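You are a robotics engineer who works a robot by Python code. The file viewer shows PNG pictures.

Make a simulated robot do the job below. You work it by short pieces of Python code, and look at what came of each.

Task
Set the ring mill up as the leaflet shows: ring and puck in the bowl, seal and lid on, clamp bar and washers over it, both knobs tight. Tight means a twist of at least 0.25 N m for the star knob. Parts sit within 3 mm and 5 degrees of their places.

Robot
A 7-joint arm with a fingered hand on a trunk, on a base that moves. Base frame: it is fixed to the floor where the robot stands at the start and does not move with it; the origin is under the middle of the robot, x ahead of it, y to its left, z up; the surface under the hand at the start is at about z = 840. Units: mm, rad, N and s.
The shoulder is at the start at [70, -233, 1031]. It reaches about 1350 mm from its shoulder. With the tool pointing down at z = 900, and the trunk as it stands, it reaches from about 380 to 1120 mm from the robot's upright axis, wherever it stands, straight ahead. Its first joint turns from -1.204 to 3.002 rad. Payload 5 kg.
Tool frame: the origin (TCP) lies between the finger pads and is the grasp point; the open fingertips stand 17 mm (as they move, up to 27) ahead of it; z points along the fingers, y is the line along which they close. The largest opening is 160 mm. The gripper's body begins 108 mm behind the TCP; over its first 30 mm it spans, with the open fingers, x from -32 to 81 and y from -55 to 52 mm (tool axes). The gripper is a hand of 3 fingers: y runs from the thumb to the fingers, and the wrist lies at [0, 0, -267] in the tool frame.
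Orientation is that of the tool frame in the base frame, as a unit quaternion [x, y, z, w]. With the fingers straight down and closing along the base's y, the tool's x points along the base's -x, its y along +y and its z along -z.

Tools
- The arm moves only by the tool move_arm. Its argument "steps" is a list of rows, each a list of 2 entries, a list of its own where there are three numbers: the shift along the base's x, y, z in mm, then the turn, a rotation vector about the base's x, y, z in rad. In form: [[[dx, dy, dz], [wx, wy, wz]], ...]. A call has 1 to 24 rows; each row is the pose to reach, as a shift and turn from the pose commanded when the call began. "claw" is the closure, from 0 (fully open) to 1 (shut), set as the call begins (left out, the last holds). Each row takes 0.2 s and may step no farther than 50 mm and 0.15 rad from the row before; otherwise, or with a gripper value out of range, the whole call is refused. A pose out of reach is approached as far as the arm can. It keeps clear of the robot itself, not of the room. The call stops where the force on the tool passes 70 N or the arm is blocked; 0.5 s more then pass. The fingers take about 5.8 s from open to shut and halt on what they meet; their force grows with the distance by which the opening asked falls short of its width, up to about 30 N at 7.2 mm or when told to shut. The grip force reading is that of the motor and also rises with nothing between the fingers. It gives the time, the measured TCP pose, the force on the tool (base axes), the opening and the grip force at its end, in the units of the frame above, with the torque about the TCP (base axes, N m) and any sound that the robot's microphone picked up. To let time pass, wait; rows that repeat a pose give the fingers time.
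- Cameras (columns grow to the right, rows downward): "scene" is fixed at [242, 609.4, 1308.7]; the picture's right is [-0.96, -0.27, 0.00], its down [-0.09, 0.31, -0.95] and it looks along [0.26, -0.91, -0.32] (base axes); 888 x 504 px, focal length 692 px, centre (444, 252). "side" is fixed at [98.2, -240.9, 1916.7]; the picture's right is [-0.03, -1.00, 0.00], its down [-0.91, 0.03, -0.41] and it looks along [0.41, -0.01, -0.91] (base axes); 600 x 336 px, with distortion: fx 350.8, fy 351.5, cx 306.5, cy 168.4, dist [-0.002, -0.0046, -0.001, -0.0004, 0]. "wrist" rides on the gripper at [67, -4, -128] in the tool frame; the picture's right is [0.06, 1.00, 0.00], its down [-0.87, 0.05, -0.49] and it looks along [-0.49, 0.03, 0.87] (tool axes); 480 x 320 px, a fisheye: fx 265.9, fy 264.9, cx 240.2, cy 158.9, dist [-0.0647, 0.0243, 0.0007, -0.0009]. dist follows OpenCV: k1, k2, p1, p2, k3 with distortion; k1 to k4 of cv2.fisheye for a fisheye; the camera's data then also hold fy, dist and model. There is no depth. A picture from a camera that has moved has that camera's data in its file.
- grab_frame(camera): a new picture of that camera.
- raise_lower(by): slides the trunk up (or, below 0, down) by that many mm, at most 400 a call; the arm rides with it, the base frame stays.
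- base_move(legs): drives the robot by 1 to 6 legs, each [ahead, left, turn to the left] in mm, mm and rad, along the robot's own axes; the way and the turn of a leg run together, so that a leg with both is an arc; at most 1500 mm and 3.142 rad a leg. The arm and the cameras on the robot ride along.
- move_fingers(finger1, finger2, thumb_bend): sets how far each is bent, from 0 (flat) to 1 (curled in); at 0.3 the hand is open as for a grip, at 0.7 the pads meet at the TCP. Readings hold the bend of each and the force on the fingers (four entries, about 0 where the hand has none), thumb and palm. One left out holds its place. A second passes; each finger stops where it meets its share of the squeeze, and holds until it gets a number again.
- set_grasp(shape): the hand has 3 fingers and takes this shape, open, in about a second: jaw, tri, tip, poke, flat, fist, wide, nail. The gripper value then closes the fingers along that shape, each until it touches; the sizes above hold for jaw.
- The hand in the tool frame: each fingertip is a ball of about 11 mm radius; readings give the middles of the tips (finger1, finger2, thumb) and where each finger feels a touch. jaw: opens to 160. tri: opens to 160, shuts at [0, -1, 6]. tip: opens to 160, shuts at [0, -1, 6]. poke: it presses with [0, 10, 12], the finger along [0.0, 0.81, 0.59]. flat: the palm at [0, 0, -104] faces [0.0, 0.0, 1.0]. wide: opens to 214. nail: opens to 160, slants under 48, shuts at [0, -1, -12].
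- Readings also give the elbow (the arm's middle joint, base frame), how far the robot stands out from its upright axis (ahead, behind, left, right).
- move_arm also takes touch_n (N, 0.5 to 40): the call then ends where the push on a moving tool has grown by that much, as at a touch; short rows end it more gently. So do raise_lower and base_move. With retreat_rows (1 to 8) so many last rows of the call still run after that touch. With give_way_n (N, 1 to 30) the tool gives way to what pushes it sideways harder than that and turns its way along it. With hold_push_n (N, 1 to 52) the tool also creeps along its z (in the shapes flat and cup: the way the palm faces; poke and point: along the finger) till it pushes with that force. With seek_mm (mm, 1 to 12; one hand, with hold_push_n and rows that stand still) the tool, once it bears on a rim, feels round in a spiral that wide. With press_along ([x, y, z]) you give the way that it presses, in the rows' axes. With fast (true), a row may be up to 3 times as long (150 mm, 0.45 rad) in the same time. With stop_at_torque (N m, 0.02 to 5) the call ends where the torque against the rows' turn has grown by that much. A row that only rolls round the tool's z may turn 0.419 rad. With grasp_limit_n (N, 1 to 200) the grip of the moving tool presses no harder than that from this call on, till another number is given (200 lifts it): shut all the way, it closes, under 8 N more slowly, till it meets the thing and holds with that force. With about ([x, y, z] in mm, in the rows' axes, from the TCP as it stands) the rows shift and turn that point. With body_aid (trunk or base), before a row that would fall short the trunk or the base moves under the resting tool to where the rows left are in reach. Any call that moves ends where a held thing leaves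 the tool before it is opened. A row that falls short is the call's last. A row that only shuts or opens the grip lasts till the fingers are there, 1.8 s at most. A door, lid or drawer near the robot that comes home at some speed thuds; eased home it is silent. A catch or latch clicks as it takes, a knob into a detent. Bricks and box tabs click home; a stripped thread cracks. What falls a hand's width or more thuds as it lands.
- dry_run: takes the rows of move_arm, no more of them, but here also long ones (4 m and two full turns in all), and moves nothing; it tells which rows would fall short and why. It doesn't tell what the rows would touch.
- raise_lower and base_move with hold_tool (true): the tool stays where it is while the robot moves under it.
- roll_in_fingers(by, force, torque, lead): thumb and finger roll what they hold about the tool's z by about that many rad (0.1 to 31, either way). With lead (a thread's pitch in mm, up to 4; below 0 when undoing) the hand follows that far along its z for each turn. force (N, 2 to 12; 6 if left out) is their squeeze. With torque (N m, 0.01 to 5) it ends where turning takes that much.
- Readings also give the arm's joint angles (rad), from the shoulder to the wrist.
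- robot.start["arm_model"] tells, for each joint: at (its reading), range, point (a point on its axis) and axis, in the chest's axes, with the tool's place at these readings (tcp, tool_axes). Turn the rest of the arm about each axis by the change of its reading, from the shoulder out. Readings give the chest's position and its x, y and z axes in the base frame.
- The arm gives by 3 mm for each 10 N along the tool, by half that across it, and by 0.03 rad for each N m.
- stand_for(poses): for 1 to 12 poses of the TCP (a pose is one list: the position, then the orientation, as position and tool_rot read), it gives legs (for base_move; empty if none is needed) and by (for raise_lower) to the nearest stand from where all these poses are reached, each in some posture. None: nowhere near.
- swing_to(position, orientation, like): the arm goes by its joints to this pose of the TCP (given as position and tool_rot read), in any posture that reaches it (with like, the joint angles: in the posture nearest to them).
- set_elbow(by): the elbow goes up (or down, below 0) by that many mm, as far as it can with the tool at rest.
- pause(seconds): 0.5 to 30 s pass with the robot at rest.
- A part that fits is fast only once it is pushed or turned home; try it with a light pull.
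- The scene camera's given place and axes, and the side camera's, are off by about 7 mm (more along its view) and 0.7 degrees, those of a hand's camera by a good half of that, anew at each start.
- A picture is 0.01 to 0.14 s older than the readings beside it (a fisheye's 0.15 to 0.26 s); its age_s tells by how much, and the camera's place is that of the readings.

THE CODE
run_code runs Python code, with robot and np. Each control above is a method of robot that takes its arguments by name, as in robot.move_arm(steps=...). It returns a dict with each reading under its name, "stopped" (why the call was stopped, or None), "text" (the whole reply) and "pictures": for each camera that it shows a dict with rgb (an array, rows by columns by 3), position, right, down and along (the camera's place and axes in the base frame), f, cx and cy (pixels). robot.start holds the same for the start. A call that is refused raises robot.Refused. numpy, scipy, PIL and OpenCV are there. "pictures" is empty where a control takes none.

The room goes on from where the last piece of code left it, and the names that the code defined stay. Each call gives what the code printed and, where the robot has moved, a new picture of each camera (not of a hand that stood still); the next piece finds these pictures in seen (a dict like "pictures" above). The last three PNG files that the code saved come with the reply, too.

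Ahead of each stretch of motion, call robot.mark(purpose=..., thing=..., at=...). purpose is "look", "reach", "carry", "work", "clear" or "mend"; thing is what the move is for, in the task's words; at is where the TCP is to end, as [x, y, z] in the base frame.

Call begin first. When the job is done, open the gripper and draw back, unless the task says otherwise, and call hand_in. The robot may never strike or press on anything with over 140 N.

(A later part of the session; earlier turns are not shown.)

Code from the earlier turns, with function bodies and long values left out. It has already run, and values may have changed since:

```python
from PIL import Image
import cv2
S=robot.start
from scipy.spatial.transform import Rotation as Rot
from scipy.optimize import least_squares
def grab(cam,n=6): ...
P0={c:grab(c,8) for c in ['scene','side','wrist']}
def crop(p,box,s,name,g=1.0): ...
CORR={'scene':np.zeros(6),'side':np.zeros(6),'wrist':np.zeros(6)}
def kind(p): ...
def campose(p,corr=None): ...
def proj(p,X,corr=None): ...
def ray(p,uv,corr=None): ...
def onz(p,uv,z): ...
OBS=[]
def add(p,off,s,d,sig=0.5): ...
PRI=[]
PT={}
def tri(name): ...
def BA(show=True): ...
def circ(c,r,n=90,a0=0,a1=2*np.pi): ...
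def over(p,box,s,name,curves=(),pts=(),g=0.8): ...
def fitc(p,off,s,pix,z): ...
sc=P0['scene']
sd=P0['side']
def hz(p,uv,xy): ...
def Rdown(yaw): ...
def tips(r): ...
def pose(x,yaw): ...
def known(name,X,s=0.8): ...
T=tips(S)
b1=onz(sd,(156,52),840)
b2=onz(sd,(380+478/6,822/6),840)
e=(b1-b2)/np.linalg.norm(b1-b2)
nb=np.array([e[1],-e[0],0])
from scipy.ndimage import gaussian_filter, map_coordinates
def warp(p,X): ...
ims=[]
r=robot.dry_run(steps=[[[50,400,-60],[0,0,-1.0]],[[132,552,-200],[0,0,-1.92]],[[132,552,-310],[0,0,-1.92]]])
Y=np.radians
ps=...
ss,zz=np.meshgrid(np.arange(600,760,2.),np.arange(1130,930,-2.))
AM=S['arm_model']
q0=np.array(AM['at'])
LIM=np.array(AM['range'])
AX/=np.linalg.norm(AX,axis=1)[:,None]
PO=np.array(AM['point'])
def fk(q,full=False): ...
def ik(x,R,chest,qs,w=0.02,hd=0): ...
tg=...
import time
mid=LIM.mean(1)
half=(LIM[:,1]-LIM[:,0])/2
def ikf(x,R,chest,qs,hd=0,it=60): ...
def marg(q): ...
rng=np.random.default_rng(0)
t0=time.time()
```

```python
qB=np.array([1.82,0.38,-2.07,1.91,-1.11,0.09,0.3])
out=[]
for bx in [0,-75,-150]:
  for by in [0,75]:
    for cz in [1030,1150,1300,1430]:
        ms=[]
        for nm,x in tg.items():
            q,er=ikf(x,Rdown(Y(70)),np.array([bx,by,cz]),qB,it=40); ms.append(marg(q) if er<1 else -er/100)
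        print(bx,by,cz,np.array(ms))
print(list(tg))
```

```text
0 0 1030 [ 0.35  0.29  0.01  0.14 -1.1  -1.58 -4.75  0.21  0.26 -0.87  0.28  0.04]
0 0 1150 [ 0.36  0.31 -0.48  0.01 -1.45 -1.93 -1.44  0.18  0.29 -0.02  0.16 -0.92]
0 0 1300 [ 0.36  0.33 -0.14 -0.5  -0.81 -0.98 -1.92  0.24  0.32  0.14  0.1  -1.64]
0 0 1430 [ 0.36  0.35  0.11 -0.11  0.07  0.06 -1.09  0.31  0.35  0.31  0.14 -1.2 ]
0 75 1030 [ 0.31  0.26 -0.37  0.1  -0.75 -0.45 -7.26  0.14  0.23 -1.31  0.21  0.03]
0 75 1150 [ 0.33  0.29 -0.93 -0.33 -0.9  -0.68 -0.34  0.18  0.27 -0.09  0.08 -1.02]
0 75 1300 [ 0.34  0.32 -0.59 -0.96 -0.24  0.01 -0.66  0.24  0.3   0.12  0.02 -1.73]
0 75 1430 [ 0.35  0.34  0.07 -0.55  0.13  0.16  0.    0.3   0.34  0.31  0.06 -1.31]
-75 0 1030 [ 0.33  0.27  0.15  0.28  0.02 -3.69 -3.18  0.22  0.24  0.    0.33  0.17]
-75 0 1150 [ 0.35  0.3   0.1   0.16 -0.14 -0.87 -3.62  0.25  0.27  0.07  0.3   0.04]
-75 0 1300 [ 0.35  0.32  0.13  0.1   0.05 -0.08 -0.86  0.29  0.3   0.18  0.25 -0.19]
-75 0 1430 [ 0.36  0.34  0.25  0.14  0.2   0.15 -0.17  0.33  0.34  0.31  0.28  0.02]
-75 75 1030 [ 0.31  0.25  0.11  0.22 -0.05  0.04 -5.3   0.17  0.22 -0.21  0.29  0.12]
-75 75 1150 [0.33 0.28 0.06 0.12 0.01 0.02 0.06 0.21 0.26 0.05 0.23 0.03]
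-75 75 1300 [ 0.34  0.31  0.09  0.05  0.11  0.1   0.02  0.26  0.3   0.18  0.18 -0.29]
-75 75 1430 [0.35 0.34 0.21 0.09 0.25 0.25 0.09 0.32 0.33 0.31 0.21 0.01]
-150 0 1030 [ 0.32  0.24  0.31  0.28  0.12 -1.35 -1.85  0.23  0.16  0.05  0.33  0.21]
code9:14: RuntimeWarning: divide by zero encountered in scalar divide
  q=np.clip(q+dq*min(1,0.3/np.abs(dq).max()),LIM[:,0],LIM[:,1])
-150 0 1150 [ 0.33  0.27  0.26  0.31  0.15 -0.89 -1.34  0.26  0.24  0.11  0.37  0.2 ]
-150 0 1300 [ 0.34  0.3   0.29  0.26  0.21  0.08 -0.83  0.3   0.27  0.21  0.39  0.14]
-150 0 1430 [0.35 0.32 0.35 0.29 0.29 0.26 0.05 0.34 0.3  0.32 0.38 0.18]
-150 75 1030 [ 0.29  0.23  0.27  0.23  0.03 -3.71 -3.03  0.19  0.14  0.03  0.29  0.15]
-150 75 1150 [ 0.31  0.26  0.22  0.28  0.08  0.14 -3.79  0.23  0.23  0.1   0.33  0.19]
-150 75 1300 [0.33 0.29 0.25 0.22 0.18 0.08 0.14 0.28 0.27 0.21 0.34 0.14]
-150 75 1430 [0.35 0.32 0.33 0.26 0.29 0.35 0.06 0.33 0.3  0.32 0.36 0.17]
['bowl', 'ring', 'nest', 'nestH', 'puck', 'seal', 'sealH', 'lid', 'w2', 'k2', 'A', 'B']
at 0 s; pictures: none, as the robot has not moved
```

```python
import warnings; warnings.filterwarnings('ignore')
tg['k1']=(483,-626,870); tg['k2H']=(560,-680,1000); tg['BH']=(386,-163,1070)
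for ch,hd in [((-170,50,1400),0),((-200,50,1350),0),((-200,50,1430),0),((-170,50,1400),-0.2)]:
    print(ch,hd); Rc=Rot.from_euler('z',hd)
    for nm,x in tg.items():
        q,er=ikf(x,Rdown(Y(70)),np.array(ch),qB,hd=hd,it=80); print('  ',nm,q,round(er,1),round(marg(q),2),'elbow',(Rc.apply(fk(q,True)[2][3])+ch).round())
ch=np.array([-190,50,1420])
for yaw in [25,70]:
    q1,er=ikf((600,-40,1100),Rdown(Y(yaw)),ch,qB); print(q1,er)
    for s in np.linspace(0,1,11):
        p,R,pts,_=fk(q0+(q1-q0)*s,True); print(round(s,1),(p+ch).round(),R[:,2],(pts[3]+ch).round(),(pts[4]+ch).round())
```

```text
(-170, 50, 1400) 0
   bowl [ 1.61  0.34 -2.04  1.4  -1.12  0.12 -0.14] 0.0 0.34 elbow [ 438. -334. 1409.]
   ring [ 1.57  0.28 -2.06  0.94 -1.16  0.29 -0.5 ] 0.0 0.31 elbow [ 447. -302. 1384.]
   nest [ 1.72  0.57 -2.09  2.13 -1.13 -0.11  0.28] 0.0 0.34 elbow [ 384. -455. 1460.]
   nestH [ 1.97  0.58 -2.1   2.22 -1.13  0.09  0.35] 0.0 0.3 elbow [ 355. -457. 1576.]
   puck [ 1.58  1.14 -2.01  2.14 -1.2  -0.22 -0.26] 0.0 0.27 elbow [ 165. -673. 1392.]
   seal [ 1.21  1.5  -1.68  2.2  -1.2  -0.28 -0.57] 0.0 0.27 elbow [ -31. -736. 1374.]
   sealH [ 1.51  1.57 -1.63  2.32 -1.47 -0.07 -0.47] 11.9 0.0 elbow [ -63. -740. 1400.]
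   lid [ 1.62  0.8  -2.03  1.78 -1.15 -0.05 -0.26] 0.0 0.32 elbow [ 312. -559. 1407.]
   w2 [ 1.49  0.19 -2.11  0.55 -1.18  0.43 -0.75] 0.0 0.28 elbow [ 452. -254. 1339.]
   k2 [ 1.55  1.01 -1.98  1.12 -1.18  0.18 -1.08] 0.0 0.29 elbow [ 224. -637. 1383.]
   A [ 1.95  0.4  -2.07  2.09 -1.1   0.14  0.41] 0.0 0.37 elbow [ 396. -366. 1585.]
   B [ 1.99  0.77 -2.13  2.31 -1.18  0.06  0.24] 0.0 0.2 elbow [ 292. -547. 1560.]
   k1 [ 1.53  1.28 -1.91  1.57 -1.2  -0.   -0.93] 0.0 0.27 elbow [  94. -705. 1385.]
   k2H [ 1.89  1.16 -2.16  1.36 -1.3   0.19 -1.04] 0.0 0.16 elbow [ 144. -681. 1463.]
   BH [ 2.06  0.77 -2.14  2.32 -1.18  0.11  0.25] 0.0 0.19 elbow [ 281. -547. 1585.]
(-200, 50, 1350) 0
   bowl [ 1.68  0.31 -2.07  1.35 -1.13  0.21 -0.17] 0.0 0.33 elbow [ 411. -319. 1397.]
   ring [ 1.62  0.23 -2.12  0.84 -1.18  0.4  -0.55] 0.0 0.28 elbow [ 423. -272. 1362.]
   nest [ 1.82  0.57 -2.09  2.11 -1.13 -0.01  0.26] 0.0 0.34 elbow [ 348. -452. 1457.]
   nestH [ 2.06  0.57 -2.1   2.16 -1.14  0.2   0.31] 0.0 0.33 elbow [ 309. -453. 1566.]
   puck [ 1.74  1.11 -2.08  2.13 -1.22 -0.12 -0.24] 0.0 0.24 elbow [ 148. -666. 1383.]
   seal [ 1.46  1.48 -1.8   2.2  -1.3  -0.2  -0.53] 0.0 0.17 elbow [ -48. -735. 1337.]
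   sealH [ 2.37  1.5  -2.39  2.29 -1.47  0.03 -0.45] 37.5 0.0 elbow [ -68. -737. 1381.]
   lid [ 1.72  0.77 -2.07  1.75 -1.16  0.04 -0.27] 0.0 0.31 elbow [ 290. -547. 1398.]
   w2 [ 1.54  0.09 -2.39  0.42 -1.12  0.72 -0.71] 0.0 0.17 elbow [ 428. -204. 1307.]
   k2 [ 1.65  0.96 -2.06  1.06 -1.21  0.25 -1.09] 0.0 0.25 elbow [ 217. -620. 1363.]
   A [ 2.03  0.4  -2.07  2.03 -1.1   0.25  0.36] 0.0 0.36 elbow [ 350. -364. 1574.]
   B [ 2.09  0.76 -2.14  2.26 -1.18  0.17  0.2 ] 0.0 0.26 elbow [ 250. -540. 1551.]
   k1 [ 1.69  1.24 -2.02  1.54 -1.24  0.06 -0.92] 0.0 0.22 elbow [  85. -697. 1365.]
   k2H [ 1.98  1.09 -2.25  1.29 -1.33  0.27 -1.05] 0.0 0.14 elbow [ 140. -662. 1447.]
   BH [ 2.15  0.76 -2.14  2.26 -1.19  0.23  0.21] 0.0 0.25 elbow [ 238. -539. 1574.]
(-200, 50, 1430) 0
   bowl [ 1.55  0.3  -2.02  1.27 -1.12  0.12 -0.23] 0.0 0.34 elbow [ 414. -313. 1408.]
   ring [ 1.5   0.19 -2.06  0.71 -1.17  0.33 -0.62] 0.0 0.3 elbow [ 423. -254. 1375.]
   nest [ 1.66  0.57 -2.07  2.04 -1.12 -0.12  0.2 ] 0.0 0.34 elbow [ 359. -451. 1461.]
   nestH [ 1.91  0.57 -2.1   2.13 -1.13  0.07  0.28] 0.0 0.33 elbow [ 337. -452. 1578.]
   puck [ 1.51  1.09 -1.97  2.05 -1.17 -0.22 -0.31] 0.0 0.3 elbow [ 155. -661. 1403.]
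   seal [ 1.21  1.43 -1.72  2.12 -1.16 -0.29 -0.6 ] 0.0 0.31 elbow [ -28. -730. 1390.]
   sealH [ 1.67  1.51 -1.87  2.25 -1.41 -0.11 -0.49] 0.0 0.05 elbow [ -61. -737. 1431.]
   lid [ 1.56  0.77 -2.    1.67 -1.13 -0.05 -0.32] 0.0 0.33 elbow [ 296. -543. 1413.]
   w2 [ 1.42  0.03 -2.57  0.29 -0.94  0.87 -0.58] 9.6 0.0 elbow [ 419. -175. 1316.]
   k2 [ 1.48  0.93 -1.96  0.98 -1.16  0.21 -1.13] 0.0 0.31 elbow [ 228. -609. 1388.]
   A [ 1.89  0.39 -2.08  2.01 -1.1   0.12  0.34] 0.0 0.36 elbow [ 377. -362. 1586.]
   B [ 1.92  0.76 -2.12  2.23 -1.17  0.02  0.18] 0.0 0.28 elbow [ 277. -541. 1564.]
   k1 [ 1.47  1.21 -1.88  1.47 -1.16  0.01 -0.95] 0.0 0.3 elbow [  97. -691. 1399.]
   k2H [ 1.79  1.1  -2.12  1.26 -1.26  0.2  -1.06] 0.0 0.2 elbow [ 148. -664. 1477.]
   BH [ 1.99  0.76 -2.13  2.24 -1.18  0.08  0.19] 0.0 0.27 elbow [ 268. -541. 1590.]
(-170, 50, 1400) -0.2
   bowl [ 1.6   0.07 -2.04  1.24 -1.13  0.18 -0.22] 0.0 0.34 elbow [ 401. -307. 1402.]
   ring [ 1.53 -0.06 -2.12  0.64 -1.19  0.41 -0.63] 0.0 0.28 elbow [ 410. -236. 1360.]
   nest [ 1.73  0.34 -2.07  2.03 -1.1  -0.05  0.22] 0.0 0.37 elbow [ 347. -445. 1471.]
   nestH [ 1.96  0.35 -2.06  2.11 -1.09  0.14  0.29] 0.0 0.38 elbow [ 316. -443. 1590.]
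   puck [ 1.63  0.86 -2.05  2.05 -1.16 -0.16 -0.27] 0.0 0.31 elbow [ 157. -660. 1409.]
   seal [ 1.51  1.22 -1.96  2.13 -1.2  -0.25 -0.55] 0.0 0.27 elbow [ -29. -736. 1376.]
   sealH [ 1.97  1.23 -2.17  2.26 -1.32 -0.03 -0.44] 0.0 0.15 elbow [ -50. -737. 1469.]
   lid [ 1.63  0.53 -2.04  1.67 -1.12  0.01 -0.3 ] 0.0 0.34 elbow [ 291. -538. 1414.]
   w2 [ 1.4  -0.23 -2.57  0.14 -1.03  0.98 -0.66] 78.4 0.0 elbow [ 399. -148. 1278.]
   k2 [ 1.55  0.71 -2.03  0.97 -1.17  0.25 -1.1 ] 0.0 0.3 elbow [ 224. -609. 1379.]
   A [ 1.95  0.18 -2.03  1.98 -1.07  0.19  0.34] 0.0 0.4 elbow [ 353. -355. 1592.]
   B [ 1.97  0.53 -2.09  2.21 -1.12  0.1   0.19] 0.0 0.31 elbow [ 261. -530. 1580.]
   k1 [ 1.59  0.98 -1.99  1.48 -1.17  0.05 -0.92] 0.0 0.3 elbow [  96. -694. 1395.]
   k2H [ 1.82  0.86 -2.16  1.26 -1.24  0.28 -1.03] 0.0 0.23 elbow [ 147. -659. 1480.]
   BH [ 2.02  0.53 -2.08  2.22 -1.12  0.15  0.2 ] 0.0 0.3 elbow [ 249. -529. 1606.]
[ 1.98  0.41 -2.12  1.71 -1.14  0.32  0.83] 2.604892696897332e-13
0.0 [ 355. -522. 1583.] [ 0.   -0.01 -1.  ] [ -89. -480. 1896.] [ 335. -442. 1901.]
0.1 [ 299. -633. 1515.] [ 0.1   0.15 -0.98] [-166. -580. 1814.] [ 258. -609. 1844.]
0.2 [ 276. -687. 1403.] [ 0.16  0.32 -0.93] [-203. -659. 1703.] [ 217. -723. 1732.]
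0.3 [ 295. -676. 1278.] [ 0.18  0.47 -0.86] [-193. -713. 1584.] [ 228. -773. 1597.]
0.4 [ 348. -608. 1171.] [ 0.15  0.59 -0.79] [-137. -738. 1476.] [ 288. -758. 1473.]
0.5 [ 416. -497. 1098.] [ 0.06  0.67 -0.74] [ -45. -735. 1398.] [ 377. -684. 1386.]
0.6 [ 478. -365. 1061.] [-0.05  0.68 -0.73] [  68. -705. 1362.] [ 470. -566. 1347.]
0.7 [ 521. -236. 1052.] [-0.14  0.61 -0.78] [ 182. -649. 1372.] [ 542. -422. 1350.]
0.8 [ 548. -131. 1058.] [-0.18  0.46 -0.87] [ 280. -572. 1425.] [ 581. -273. 1380.]
0.9 [ 569.  -64. 1071.] [-0.14  0.25 -0.96] [ 346. -477. 1511.] [ 587. -139. 1419.]
1.0 [ 600.  -40. 1100.] [ 0.  0. -1.] [ 370. -371. 1614.] [ 572.  -31. 1456.]
[ 1.98  0.41 -2.12  1.71 -1.14  0.32  0.05] 2.4116620165382783e-13
0.0 [ 355. -522. 1583.] [ 0.   -0.01 -1.  ] [ -89. -480. 1896.] [ 335. -442. 1901.]
0.1 [ 299. -633. 1515.] [ 0.1   0.15 -0.98] [-166. -580. 1813.] [ 258. -609. 1844.]
0.2 [ 276. -687. 1403.] [ 0.16  0.32 -0.93] [-203. -659. 1703.] [ 217. -723. 1732.]
0.3 [ 295. -676. 1278.] [ 0.18  0.47 -0.86] [-193. -713. 1584.] [ 228. -773. 1597.]
0.4 [ 348. -608. 1171.] [ 0.15  0.59 -0.79] [-137. -738. 1476.] [ 288. -758. 1473.]
0.5 [ 416. -497. 1098.] [ 0.06  0.67 -0.74] [ -45. -735. 1398.] [ 377. -684. 1386.]
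0.6 [ 478. -365. 1061.] [-0.05  0.68 -0.73] [  68. -705. 1362.] [ 470. -566. 1347.]
0.7 [ 521. -236. 1052.] [-0.14  0.61 -0.78] [ 182. -649. 1372.] [ 542. -422. 1350.]
0.8 [ 548. -131. 1058.] [-0.18  0.46 -0.87] [ 280. -572. 1425.] [ 581. -273. 1380.]
0.9 [ 569.  -64. 1071.] [-0.14  0.25 -0.96] [ 346. -477. 1511.] [ 587. -139. 1419.]
1.0 [ 600.  -40. 1100.] [-0.  0. -1.] [ 370. -371. 1614.] [ 572.  -31. 1456.]
at 0 s; pictures: none, as the robot has not moved
```

```python
def show(r,extra=()):
    global L
    L=r
    print('stopped:',r['stopped'],'| t',r.get('t'),'pos',r.get('position'),'rot',r.get('tool_rot'),'F',r.get('contact_force'),'M',r.get('moment'),'w',r.get('width'),'g',r.get('grasp_force'))
    print('   q',r.get('joint angles'),'tips',r.get('fingertips'),'ff',r.get('finger forces'),'bend',r.get('bend'))
    std={'stopped','text','t','position','tool_rot','contact_force','moment','width','grasp_force','shape','bend','finger forces','fingertips','joint angles','elbow','trunk travel left (down, up)','robot x, y, heading','stands out','chest position','chest axes','pictures'}
    for k in r:
        if k not in std or k in extra: print('   ',k,':',r[k])
    return r
robot.mark(purpose='reach',thing='bowl',at=[680,-32,868])
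r=show(robot.base_move(legs=[[-165,30,0]]),['robot x, y, heading','chest position'])
if not r['stopped']:
    r=show(robot.raise_lower(by=380),['robot x, y, heading','chest position','chest axes'])
    ch=np.array(r['chest position'])
    q1,er=ikf((560,-60,1120),Rdown(Y(70)),ch,qB); print(q1,er)
    try:
        r=show(robot.swing_to(position=[560,-60,1120],orientation=Rdown(Y(70)).as_quat().tolist(),like=q1.tolist()),['elbow','chest position'])
    except robot.Refused as ex: print('refused',ex)
```

```text
stopped: None | t 1.9 pos [379.5, -553.4, 1185.9] rot [0.001, 1.0, 0.001, -0.001] F [0.2, 1.0, 0.5] M [-0.04, -0.03, 0.02] w 159.7 g 0.1
   q [0.007, 2.566, 0.075, 1.703, -1.454, 0.99, 0.234] tips [[14.9, 89.9, 7.2], [-15.2, 90.0, 6.2], [0.7, -92.1, 5.5]] ff [0.0, 0.1, 0.1, 0.0, 0.0, 0.0] bend [0.3, 0.3, 0.3]
    robot x, y, heading : [-167.9, 30.4, -0.003]
    chest position : [-168.2, 26.8, 1030.5]
stopped: None | t 7.1 pos [380.3, -555.0, 1564.8] rot [0.001, 1.0, 0.001, -0.002] F [-0.6, 0.2, 0.1] M [0.01, 0.0, -0.04] w 159.7 g 0.0
   q [0.007, 2.566, 0.077, 1.705, -1.454, 0.99, 0.236] tips [[14.5, 90.4, 6.1], [-15.2, 90.0, 6.2], [0.7, -92.1, 5.5]] ff [0.0, 0.0, 0.0, 0.0, 0.0, 0.0] bend [0.3, 0.3, 0.3]
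    robot x, y, heading : [-167.5, 30.3, -0.003]
    chest position : [-165.2, 23.8, 1409.5]
    chest axes : [[1.0, -0.002, -0.0023], [0.0021, 1.0, 0.0049], [0.0023, -0.0049, 1.0]]
[ 2.05  0.45 -2.11  1.89 -1.13  0.32  0.17] 4.689582056016661e-13
stopped: None | t 18.0 pos [559.7, -59.1, 1119.6] rot [-0.572, 0.82, 0.0, 0.0] F [-0.6, 0.1, 0.4] M [-0.01, 0.01, -0.01] w 159.8 g 0.1
   q [2.049, 0.445, -2.094, 1.897, -1.15, 0.307, 0.182] tips [[14.5, 90.4, 6.1], [-15.2, 90.0, 6.2], [0.7, -92.1, 5.5]] ff [0.0, 0.0, 0.1, 0.0, 0.1, 0.0] bend [0.3, 0.3, 0.3]
    elbow : [372.9, -414.0, 1636.2]
    chest position : [-162.3, 25.6, 1411.7]
at 18 s; pictures: scene, wrist, side
```

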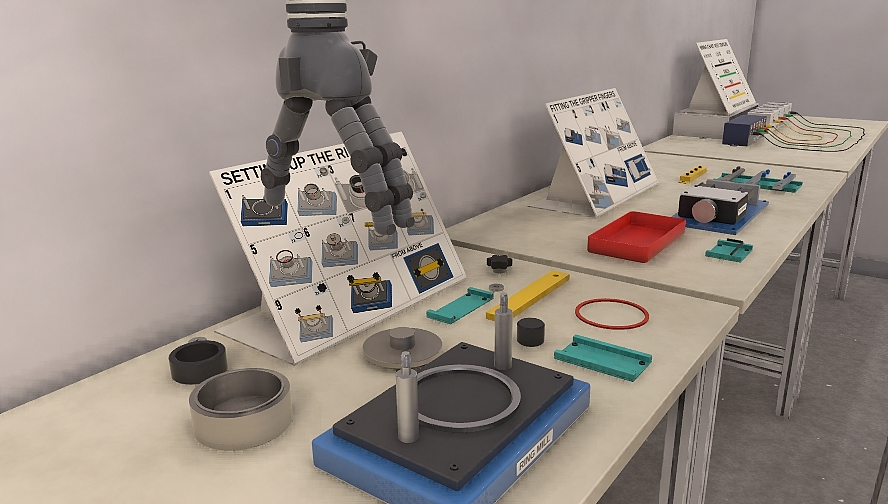

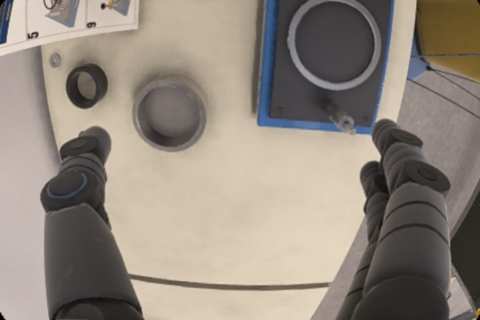

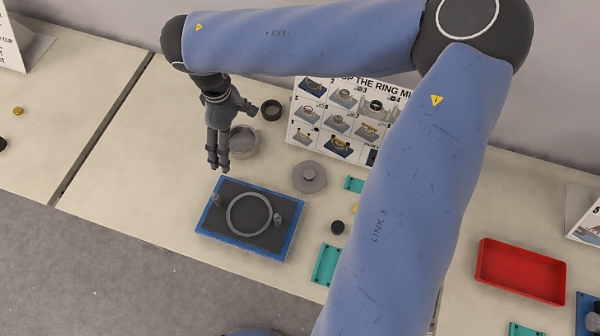

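```python
P1={c:grab(c,6) for c in ['scene','side','wrist']}; R1=L
print({k:v for k,v in P1['wrist'].items() if k!='rgb'})
T=tips(R1)
over(P1['scene'],(240,0,440,250),5,'a.png',pts=T,g=0.6)
NEST=(PT['tipA']+PT['tipB'])/2
over(P1['wrist'],(30,20,230,170),7,'b.png',curves=[circ([*PT['bowl'][:2],881],59),circ([*PT['bowl'][:2],884],49),circ(PT['ring'],37),circ([864,-203,844],14,20)],pts=[PT['lfL'],*T])
over(P1['wrist'],(240,0,440,200),7,'c.png',curves=[circ([*NEST[:2],895],70),circ([*NEST[:2],895],60)],pts=[PT[k] for k in ['tipA','sNL','sNR','cNL','cNR']]+list(T),g=0.6)
```

```text
{'position': array([ 540.7, -123.5, 1247.8]), 'right': array([-0.96,  0.29,  0.  ]), 'down': array([0.25, 0.83, 0.49]), 'along': array([ 0.14,  0.47, -0.87]), 'f': 265.9, 'cx': 240.2, 'cy': 158.9, 'fy': 264.9, 'dist': array([-0.06,  0.02,  0.  , -0.  ]), 'model': 'fisheye', 'age_s': 0.165}
at 18 s; pictures: a.png, b.png, c.png
```

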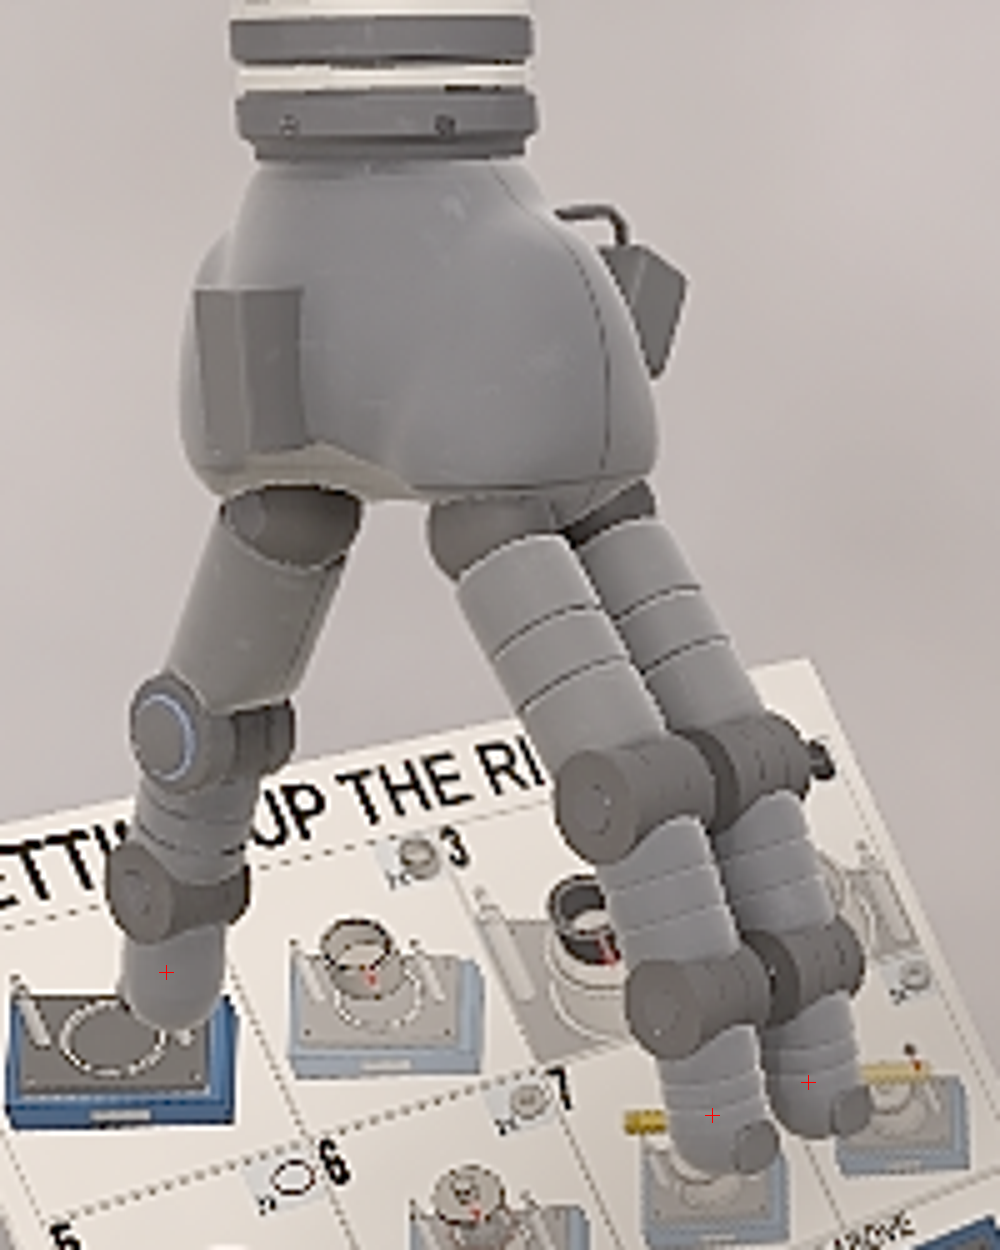

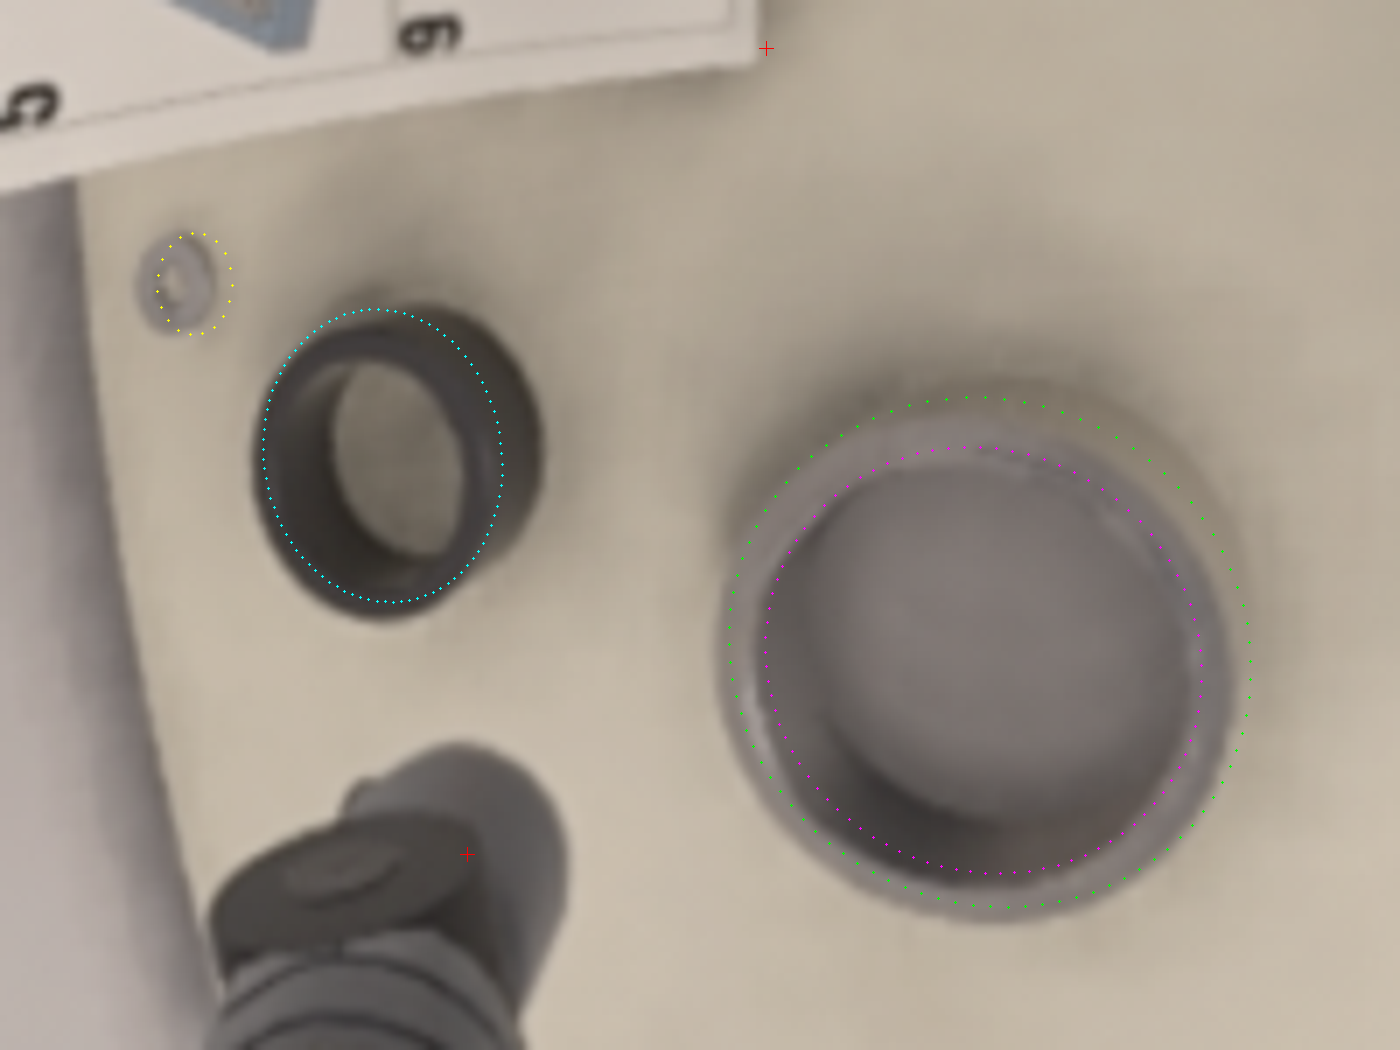

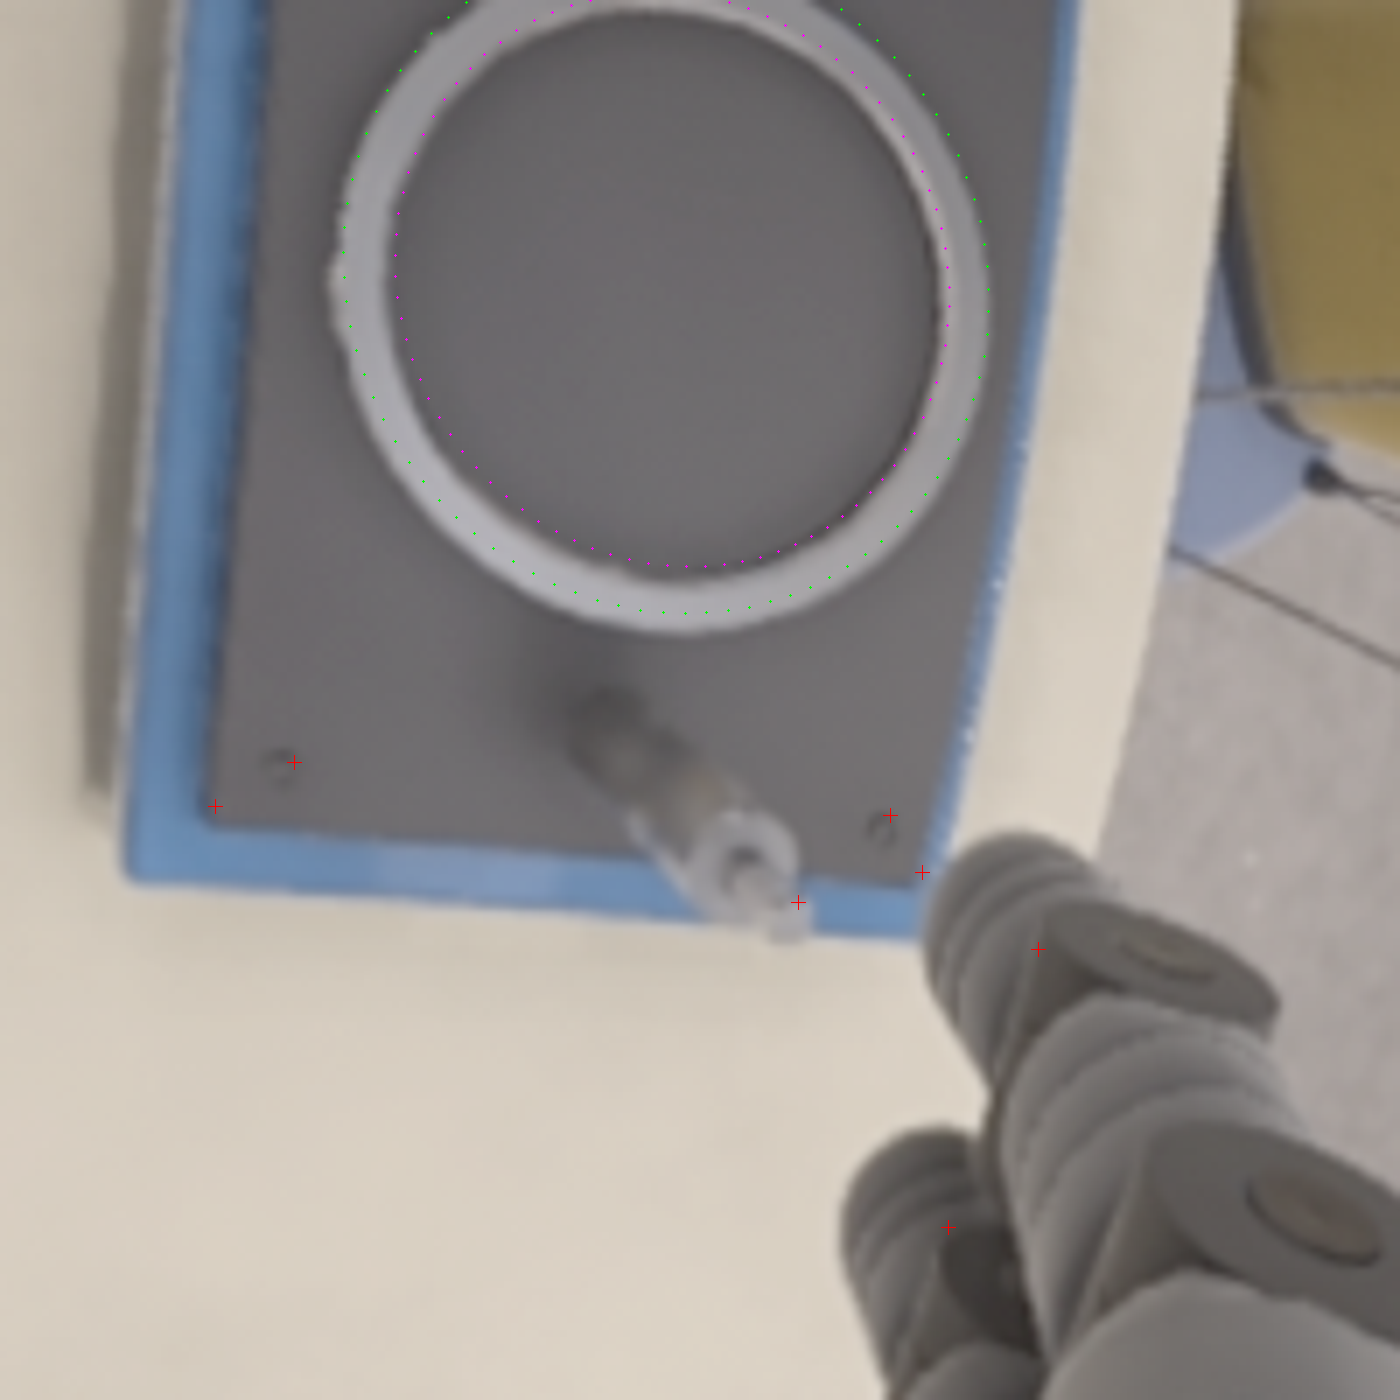

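```python
def snap(p,c,r,w=3.0,sign=0,arcs=None,fixr=False,it=3,chan=None,ret=False):
    # fit a horizontal circle to image edges; sign +1: brighter outside
    img=p['rgb'].astype(float); g=img.mean(2) if chan is None else img@np.array(chan,float)
    c=np.array(c,float)
    t=np.radians(np.concatenate([np.arange(a,b,3.) for a,b in (arcs or [(0,360)])]))
    U=np.c_[np.cos(t),np.sin(t),0*t]; Tn=np.c_[-np.sin(t),np.cos(t),0*t]
    for k in range(it):
        uv=proj(p,c+r*U); tt=proj(p,c+r*U+0.1*Tn)-uv; tt/=np.linalg.norm(tt,axis=1)[:,None]
        n=np.c_[tt[:,1],-tt[:,0]]; n*=np.sign(np.sum(n*(proj(p,c+(r+.1)*U)-uv),1))[:,None]
        ww=w if k==0 else min(w,1.5)
        s=np.arange(-ww,ww+.01,.1); Q=uv[:,None]+s[None,:,None]*n[:,None]-.5
        f=lambda Q: map_coordinates(g,[Q[...,1],Q[...,0]],order=3,mode='nearest')
        d=f(Q+.5*n[:,None])-f(Q-.5*n[:,None]); d=np.abs(d) if sign==0 else sign*d
        j=d.argmax(1); st=d.max(1); ok=(j>0)&(j<len(s)-1)&(st>2)&(uv[:,0]>2)&(uv[:,1]>2)&(uv[:,0]<g.shape[1]-2)&(uv[:,1]<g.shape[0]-2)
        E=uv+s[j][:,None]*n; wt=np.minimum(st/np.median(st[ok]),1)
        res=lambda q: (np.sum((proj(p,np.array([q[0],q[1],c[2]])+(r if fixr else q[2])*U)-E)*n,1)*wt)[ok]
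        so=least_squares(res,[c[0],c[1],r],loss='cauchy',f_scale=.3); c[:2]=so.x[:2]; r=r if fixr else so.x[2]
    return c,round(float(r),2),round(float(np.median(np.abs(so.fun))),2),int(ok.sum())
def BA(show=True):
    from collections import Counter
    from scipy.sparse import lil_matrix
    cnt=Counter(o[1] for o in OBS); names=[n for n in cnt if cnt[n]>1 or any(q[0]==n for q in PRI)]
    idx={n:i for i,n in enumerate(names)}
    groups={}
    for o in OBS:
        if o[1] in idx: groups.setdefault(id(o[0]) if kind(o[0])=='wrist' else kind(o[0]),[]).append(o)
    G=[(g[0][0],[idx[o[1]] for o in g],np.array([o[2] for o in g]),np.array([o[3] for o in g])) for g in groups.values()]
    W=[i for i,g in enumerate(G) if kind(g[0])=='wrist']; n0=18+6*len(W)
    x0=np.r_[CORR['scene'],CORR['side'],CORR['wrist'],np.zeros(6*len(W)),np.ravel([PT[n] if n in PT else tri(n) for n in names])]
    sg=np.r_[[4,4,7,.008,.008,.008]*2,[2.3,2.3,4,.0045,.0045,.0045],[.7,.7,.7,.002,.002,.002]*len(W)]
    pr=[q for q in PRI if q[0] in idx]
    def res(x):
        X=x[n0:].reshape(-1,3); r=[x[:n0]/sg]
        for i,(p,ii,uv,s) in enumerate(G):
            c={'scene':x[:6],'side':x[6:12],'wrist':x[12:18]+(x[18+6*W.index(i):24+6*W.index(i)] if i in W else 0)}
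            r.append(((proj(p,X[ii],c)-uv)/s[:,None]).ravel())
        r.append([(X[idx[n]][a]-v)/s for n,a,v,s in pr])
        return np.concatenate(r)
    sol=least_squares(res,x0,x_scale='jac',loss='soft_l1',f_scale=2,max_nfev=30)
    x=sol.x; CORR.update(scene=x[:6],side=x[6:12],wrist=x[12:18])
    sdv=np.sqrt(np.diag(np.linalg.pinv(sol.jac.T@sol.jac)))
    for n in names: PT[n]=x[n0+3*idx[n]:n0+3+3*idx[n]]
    for i,k in enumerate(['scene','side','wrist']): print(k,CORR[k][:3],np.degrees(CORR[k][3:]),'sd',sdv[6*i:6*i+3],np.degrees(sdv[6*i+3:6*i+6]))
    print('nuis',(x[18:n0]/sg[18:n0]).reshape(-1,6).round(1).tolist())
    for n in names:
        if show is True or (show and n in show): print(n,PT[n],sdv[n0+3*idx[n]:n0+3+3*idx[n]],[round(float(np.linalg.norm(proj(o[0],PT[n])-o[2])),1) for o in OBS if o[1]==n])
def addc(p,name,c,sig=0.3): OBS.append((p,name,proj(p,np.array(c)),sig))
w=P1['wrist']
for i in range(3): known('f1_%d'%i,T[i])
add(P1['scene'],(240,0),5,{'f1_0':(818,1088),'f1_1':(721,1121),'f1_2':(172,978)})
add(w,(30,20),7,dict(lfL=(757,62,2),f1_2=(457,858,2),w2=(173,286)))
add(w,(240,0),7,dict(sNL=(282,772),sNR=(884,830),cNL=(208,826),cNR=(916,887),tipA=(788,920),f1_0=(1028,945,2),f1_1=(938,1228,2)))
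add(sc,(150,320),7,dict(w2=(334,141)))
BA(False)
OBS[:]=[o for o in OBS if o[1] not in('bowl','ring')]
for p in [sc,sd,w]:
    a=snap(p,[*PT['bowl'][:2],884],49,sign=1,arcs=[(-100,130)] if p is not sc else None); print(kind(p),'bowl in',a); addc(p,'bowl',a[0],0.4)
    a=snap(p,[*NEST[:2],895],70.5,sign=-1); print(kind(p),'nest out',a); addc(p,'nest',a[0])
    print(kind(p),'nest in',snap(p,[*NEST[:2],893],60,sign=1))
add(sc,(150,320),7,dict(ring=(331,226))); add(sd,(185,90),7,dict(ring=(606,130))); add(w,(30,20),7,dict(ring=(367,470)))
BA()
```

```text
scene [ 2.66 -1.24 -6.76] [-0.28 -0.12  0.6 ] sd [1.59 1.45 2.09] [0.09 0.1  0.13]
side [ 0.38 -2.32 -4.66] [ 0.32 -0.29  0.17] sd [3.29 3.32 2.27] [0.18 0.17 0.12]
wrist [-0.14 -1.06 -0.08] [ 0.11 -0.27  0.69] sd [1.07 0.99 1.1 ] [0.18 0.17 0.15]
nuis [[-0.1, 0.0, 0.0, -0.1, -0.4, 0.7], [0.1, -0.2, -0.0, 0.3, -0.0, 0.0]]
scene bowl in (array([682.72, -31.  , 884.  ]), 49.01, 0.13, 117)
scene nest out (array([417.49, -72.22, 895.  ]), 70.54, 0.11, 101)
scene nest in (array([417.15, -73.23, 893.  ]), 59.61, 0.1, 110)
side bowl in (array([684.16, -29.25, 884.  ]), 48.94, 0.1, 75)
side nest out (array([417.47, -70.8 , 895.  ]), 70.32, 0.1, 120)
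side nest in (array([417.31, -70.91, 893.  ]), 60.23, 0.11, 120)
wrist bowl in (array([683.62, -29.3 , 884.  ]), 48.84, 0.2, 77)
wrist nest out (array([416.59, -70.76, 895.  ]), 70.67, 0.1, 98)
wrist nest in (array([417.11, -70.45, 893.  ]), 60.54, 0.17, 112)
scene [ 2.66 -1.61 -7.15] [-0.29 -0.12  0.6 ] sd [1.57 1.43 2.  ] [0.08 0.1  0.13]
side [ 0.3  -2.47 -4.25] [ 0.31 -0.27  0.17] sd [3.23 3.28 2.18] [0.18 0.17 0.11]
wrist [ 0.03 -0.97  0.39] [ 0.14 -0.26  0.64] sd [1.08 0.98 1.03] [0.18 0.17 0.14]
nuis [[-0.0, 0.1, 0.0, -0.1, -0.4, 0.7], [0.0, -0.2, -0.0, 0.3, -0.1, 0.1]]
sFL [ 444.19 -198.58  891.75] [1.   1.38 0.75] [0.4, 0.4, 0.4]
sFR [ 313.13 -152.79  890.51] [1.06 1.49 0.76] [0.1, 0.1]
sNL [521.14   7.62 890.42] [0.89 1.02 0.68] [0.2, 0.5, 0.1]
sNR [389.89  55.6  890.42] [1.   1.09 0.67] [0.1, 0.4, 0.4]
cFL [ 451.75 -216.71  888.31] [1.06 1.74 1.16] [0.1, 0.1]
cFR [ 294.84 -159.69  887.09] [1.12 1.67 1.16] [0.3, 0.8]
cNL [538.76  15.68 887.3 ] [0.89 1.04 0.88] [0.0, 0.3, 0.4]
cNR [381.38  73.58 887.53] [1.03 1.13 0.84] [0.0, 0.1, 0.2]
tipA [450.4   17.56 988.63] [0.8  0.9  0.67] [0.1, 0.5, 0.3]
tipB [ 384.61 -162.05  987.71] [1.04 2.8  1.36] [0.0, 0.2]
lid [ 552.57 -256.55  871.77] [1.03 1.37 0.92] [0.1, 0.3, 0.5]
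puck [ 375.64 -339.04  871.06] [1.12 1.84 1.24] [0.0, 0.0]
t1c [ 510.47 -487.6   844.8 ] [1.12 1.23 0.75] [0.3, 0.1, 0.5]
t1d [ 477.97 -475.54  845.01] [1.1  1.22 0.74] [0.1, 0.1, 0.3]
t1b [ 509.97 -386.6   844.79] [1.1  1.26 0.72] [0.5, 0.4, 0.0]
t2b [ 309.06 -337.72  844.92] [1.17 1.65 0.8 ] [0.1, 0.2]
t2d [ 211.41 -302.04  845.04] [1.23 1.64 0.82] [0.0, 0.1]
holeB [ 370.13 -597.4   852.67] [1.33 2.23 1.52] [0.1, 0.1]
w1 [ 469.64 -536.12  844.53] [1.13 1.24 1.16] [0.1, 0.1, 0.1]
k1 [ 482.38 -624.75  866.31] [1.28 1.34 2.16] [0.6, 0.4, 0.2]
seal [ 260.95 -471.04  843.25] [1.53 2.04 2.23] [0.4, 0.2]
lfR [ 533.38 -568.57  844.61] [1.64 1.9  2.2 ] [0.4, 0.6, 0.5]
lfL [ 689.68 -178.27  842.84] [1.65 1.98 2.19] [0.2, 0.6, 0.3]
t1a [ 542.94 -398.57  845.08] [1.3  1.37 0.96] [0.3, 0.4]
holeA [ 435.05 -418.32  852.82] [1.25 1.4  3.14] [0.2, 0.3]
k2 [ 619.47 -663.38  868.  ] [3.23 2.29 8.29] [0.2, 0.2]
lfTL [ 829.76 -233.69 1103.4 ] [2.53 3.05 1.87] [0.1, 0.2]
lfTR [ 674.01 -623.38 1105.41] [1.88 1.63 1.84] [0.2, 0.3]
f0_0 [ 534.33 -492.99 1178.62] [0.64 0.76 0.62] [0.1, 0.3]
f0_1 [ 564.49 -492.79 1178.28] [0.64 0.76 0.65] [0.3, 0.7]
f0_2 [ 548.79 -674.93 1180.13] [0.7  0.79 0.68] [0.2]
f1_0 [ 469.57  -41.7  1113.14] [0.57 0.62 0.54] [0.3, 0.5]
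f1_1 [ 480.48  -13.82 1113.23] [0.57 0.64 0.54] [0.1, 0.4]
f1_2 [ 646.09  -91.33 1113.94] [0.62 0.64 0.59] [0.3, 0.5]
w2 [ 867.77 -205.96  844.77] [1.9  2.11 1.89] [0.4, 0.2]
bowl [682.49 -29.93 884.8 ] [0.93 1.07 1.03] [0.3, 0.3, 0.5]
nest [417.06 -71.16 895.72] [0.81 0.84 0.63] [0.1, 0.0, 0.2]
ring [ 813.55 -131.32  867.83] [1.35 1.45 1.47] [0.1, 0.1, 0.2]
at 18 s; pictures: none, as the robot has not moved
```

```python
from scipy.spatial.transform import Slerp
CMD={'p':np.array([560.,-60,1120]),'R':Rdown(Y(70))}
def sync(r=None):
    r=r or L; CMD['p']=np.array(r['position'],float); CMD['R']=Rot.from_quat(r['tool_rot'])
def plan(wps,v=42,wv=0.13,blend=30,vend=None):
    # wps: list of (position, rotation or None); rounded corners, eased ends
    Ps=[CMD['p']];Rs=[CMD['R']]
    for w_ in wps:
        Ps.append(np.array(w_[0],float)); Rs.append(Rs[-1] if w_[1] is None else w_[1])
    k=v/wv
    d=[max(np.linalg.norm(Ps[i+1]-Ps[i]),k*(Rs[i+1]*Rs[i].inv()).magnitude(),1e-3) for i in range(len(Ps)-1)]
    s=np.r_[0,np.cumsum(d)]; Ls=s[-1]; Ps=np.array(Ps); sl=Slerp(s,Rot.concatenate(Rs))
    n=1
    while True:
        prof=np.array([min(1,(i+1)/3,(n-i)/3.5) for i in range(n)])
        if prof.sum()*v>=Ls: break
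        n+=1
    u=np.cumsum(prof)/prof.sum()*Ls; out=[]
    for x in u:
        b=max(min(blend,x,Ls-x),0); xs=np.clip(x+np.linspace(-b,b,21),0,Ls)
        out.append((np.array([np.interp(xs,s,Ps[:,a]).mean() for a in range(3)]),sl(xs).mean()))
    return out
def rows(poses): return [[(p-CMD['p']).round(3).tolist(),(R*CMD['R'].inv()).as_rotvec().round(5).tolist()] for p,R in poses]
def run(poses,quiet=False,**kw):
    global L
    nch=int(np.ceil(len(poses)/24)); sz=int(np.ceil(len(poses)/nch))
    for i in range(0,len(poses),sz):
        ch=poses[i:i+sz]; r=robot.move_arm(steps=rows(ch),**kw); L=r
        if r['stopped'] or any(k in kw for k in('hold_push_n','give_way_n')) or np.linalg.norm(np.array(r['position'])-ch[-1][0])>12:
            CMD['p']=np.array(r['position'],float); 
            if (Rot.from_quat(r['tool_rot'])*ch[-1][1].inv()).magnitude()<0.02: CMD['R']=ch[-1][1]
            else: CMD['R']=Rot.from_quat(r['tool_rot'])
            break
        CMD['p'],CMD['R']=ch[-1]
    return r if quiet else show(r)
def go(wps,v=42,wv=0.13,blend=30,hold=0,**kw):
    ps=plan(wps,v,wv,blend); return run(ps+[ps[-1]]*hold,**kw)
def dry(wps):
    R=CMD['R'];ps=[]
    for p,R_ in wps:
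        R=R if R_ is None else R_; ps.append((np.array(p,float),R))
    r=robot.dry_run(steps=rows(ps)); print('dry:',r['text'].split('\n')[0]); return r
def grip(claw,n=1,**kw): return run([(CMD['p'],CMD['R'])]*n,claw=claw,**kw)
def cl(w): return float(np.clip(1-w/160,0,1))
wp=[((682.7,-30,960),None),((682.7,-30,881),None)]
dry(wp+[((682.7,-30,990),None),((417,-71,990),None),((417,-71,928),None)])
r=go(wp,claw=cl(142))
w=grab('wrist',3); PW2=w; R2=r
print(snap(w,PT['bowl'],49,w=5,sign=0), snap(w,[*PT['bowl'][:2],881.5],59,w=5,sign=1))
over(w,(0,0,480,320),3,'a.png',curves=[circ(PT['bowl'],49),circ([*PT['bowl'][:2],881.5],59)],pts=tips(r))
```

```text
dry: every row is in reach
stopped: None | t 21.1 pos [683.4, -30.3, 882.0] rot [-0.572, 0.82, 0.0, 0.0] F [-0.2, 0.9, -0.9] M [0.01, -0.01, 0.03] w 140.7 g 0.2
   q [1.703, 0.264, -2.192, 1.435, -1.004, 0.195, -0.031] tips [[15.0, 80.1, 5.6], [-15.5, 81.5, 5.9], [0.4, -82.9, 4.6]] ff [0.1, 0.1, 0.0, 0.1, 0.0, 0.1] bend [0.35, 0.35, 0.35]
    joints allow a turn about the tool's z of : [3.142, -3.142]
(array([683.7 , -30.04, 884.8 ]), 49.64, 0.09, 109) (array([683.85, -29.63, 881.5 ]), 60.22, 0.09, 111)
at 21 s; pictures: scene, wrist, side, a.png
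```

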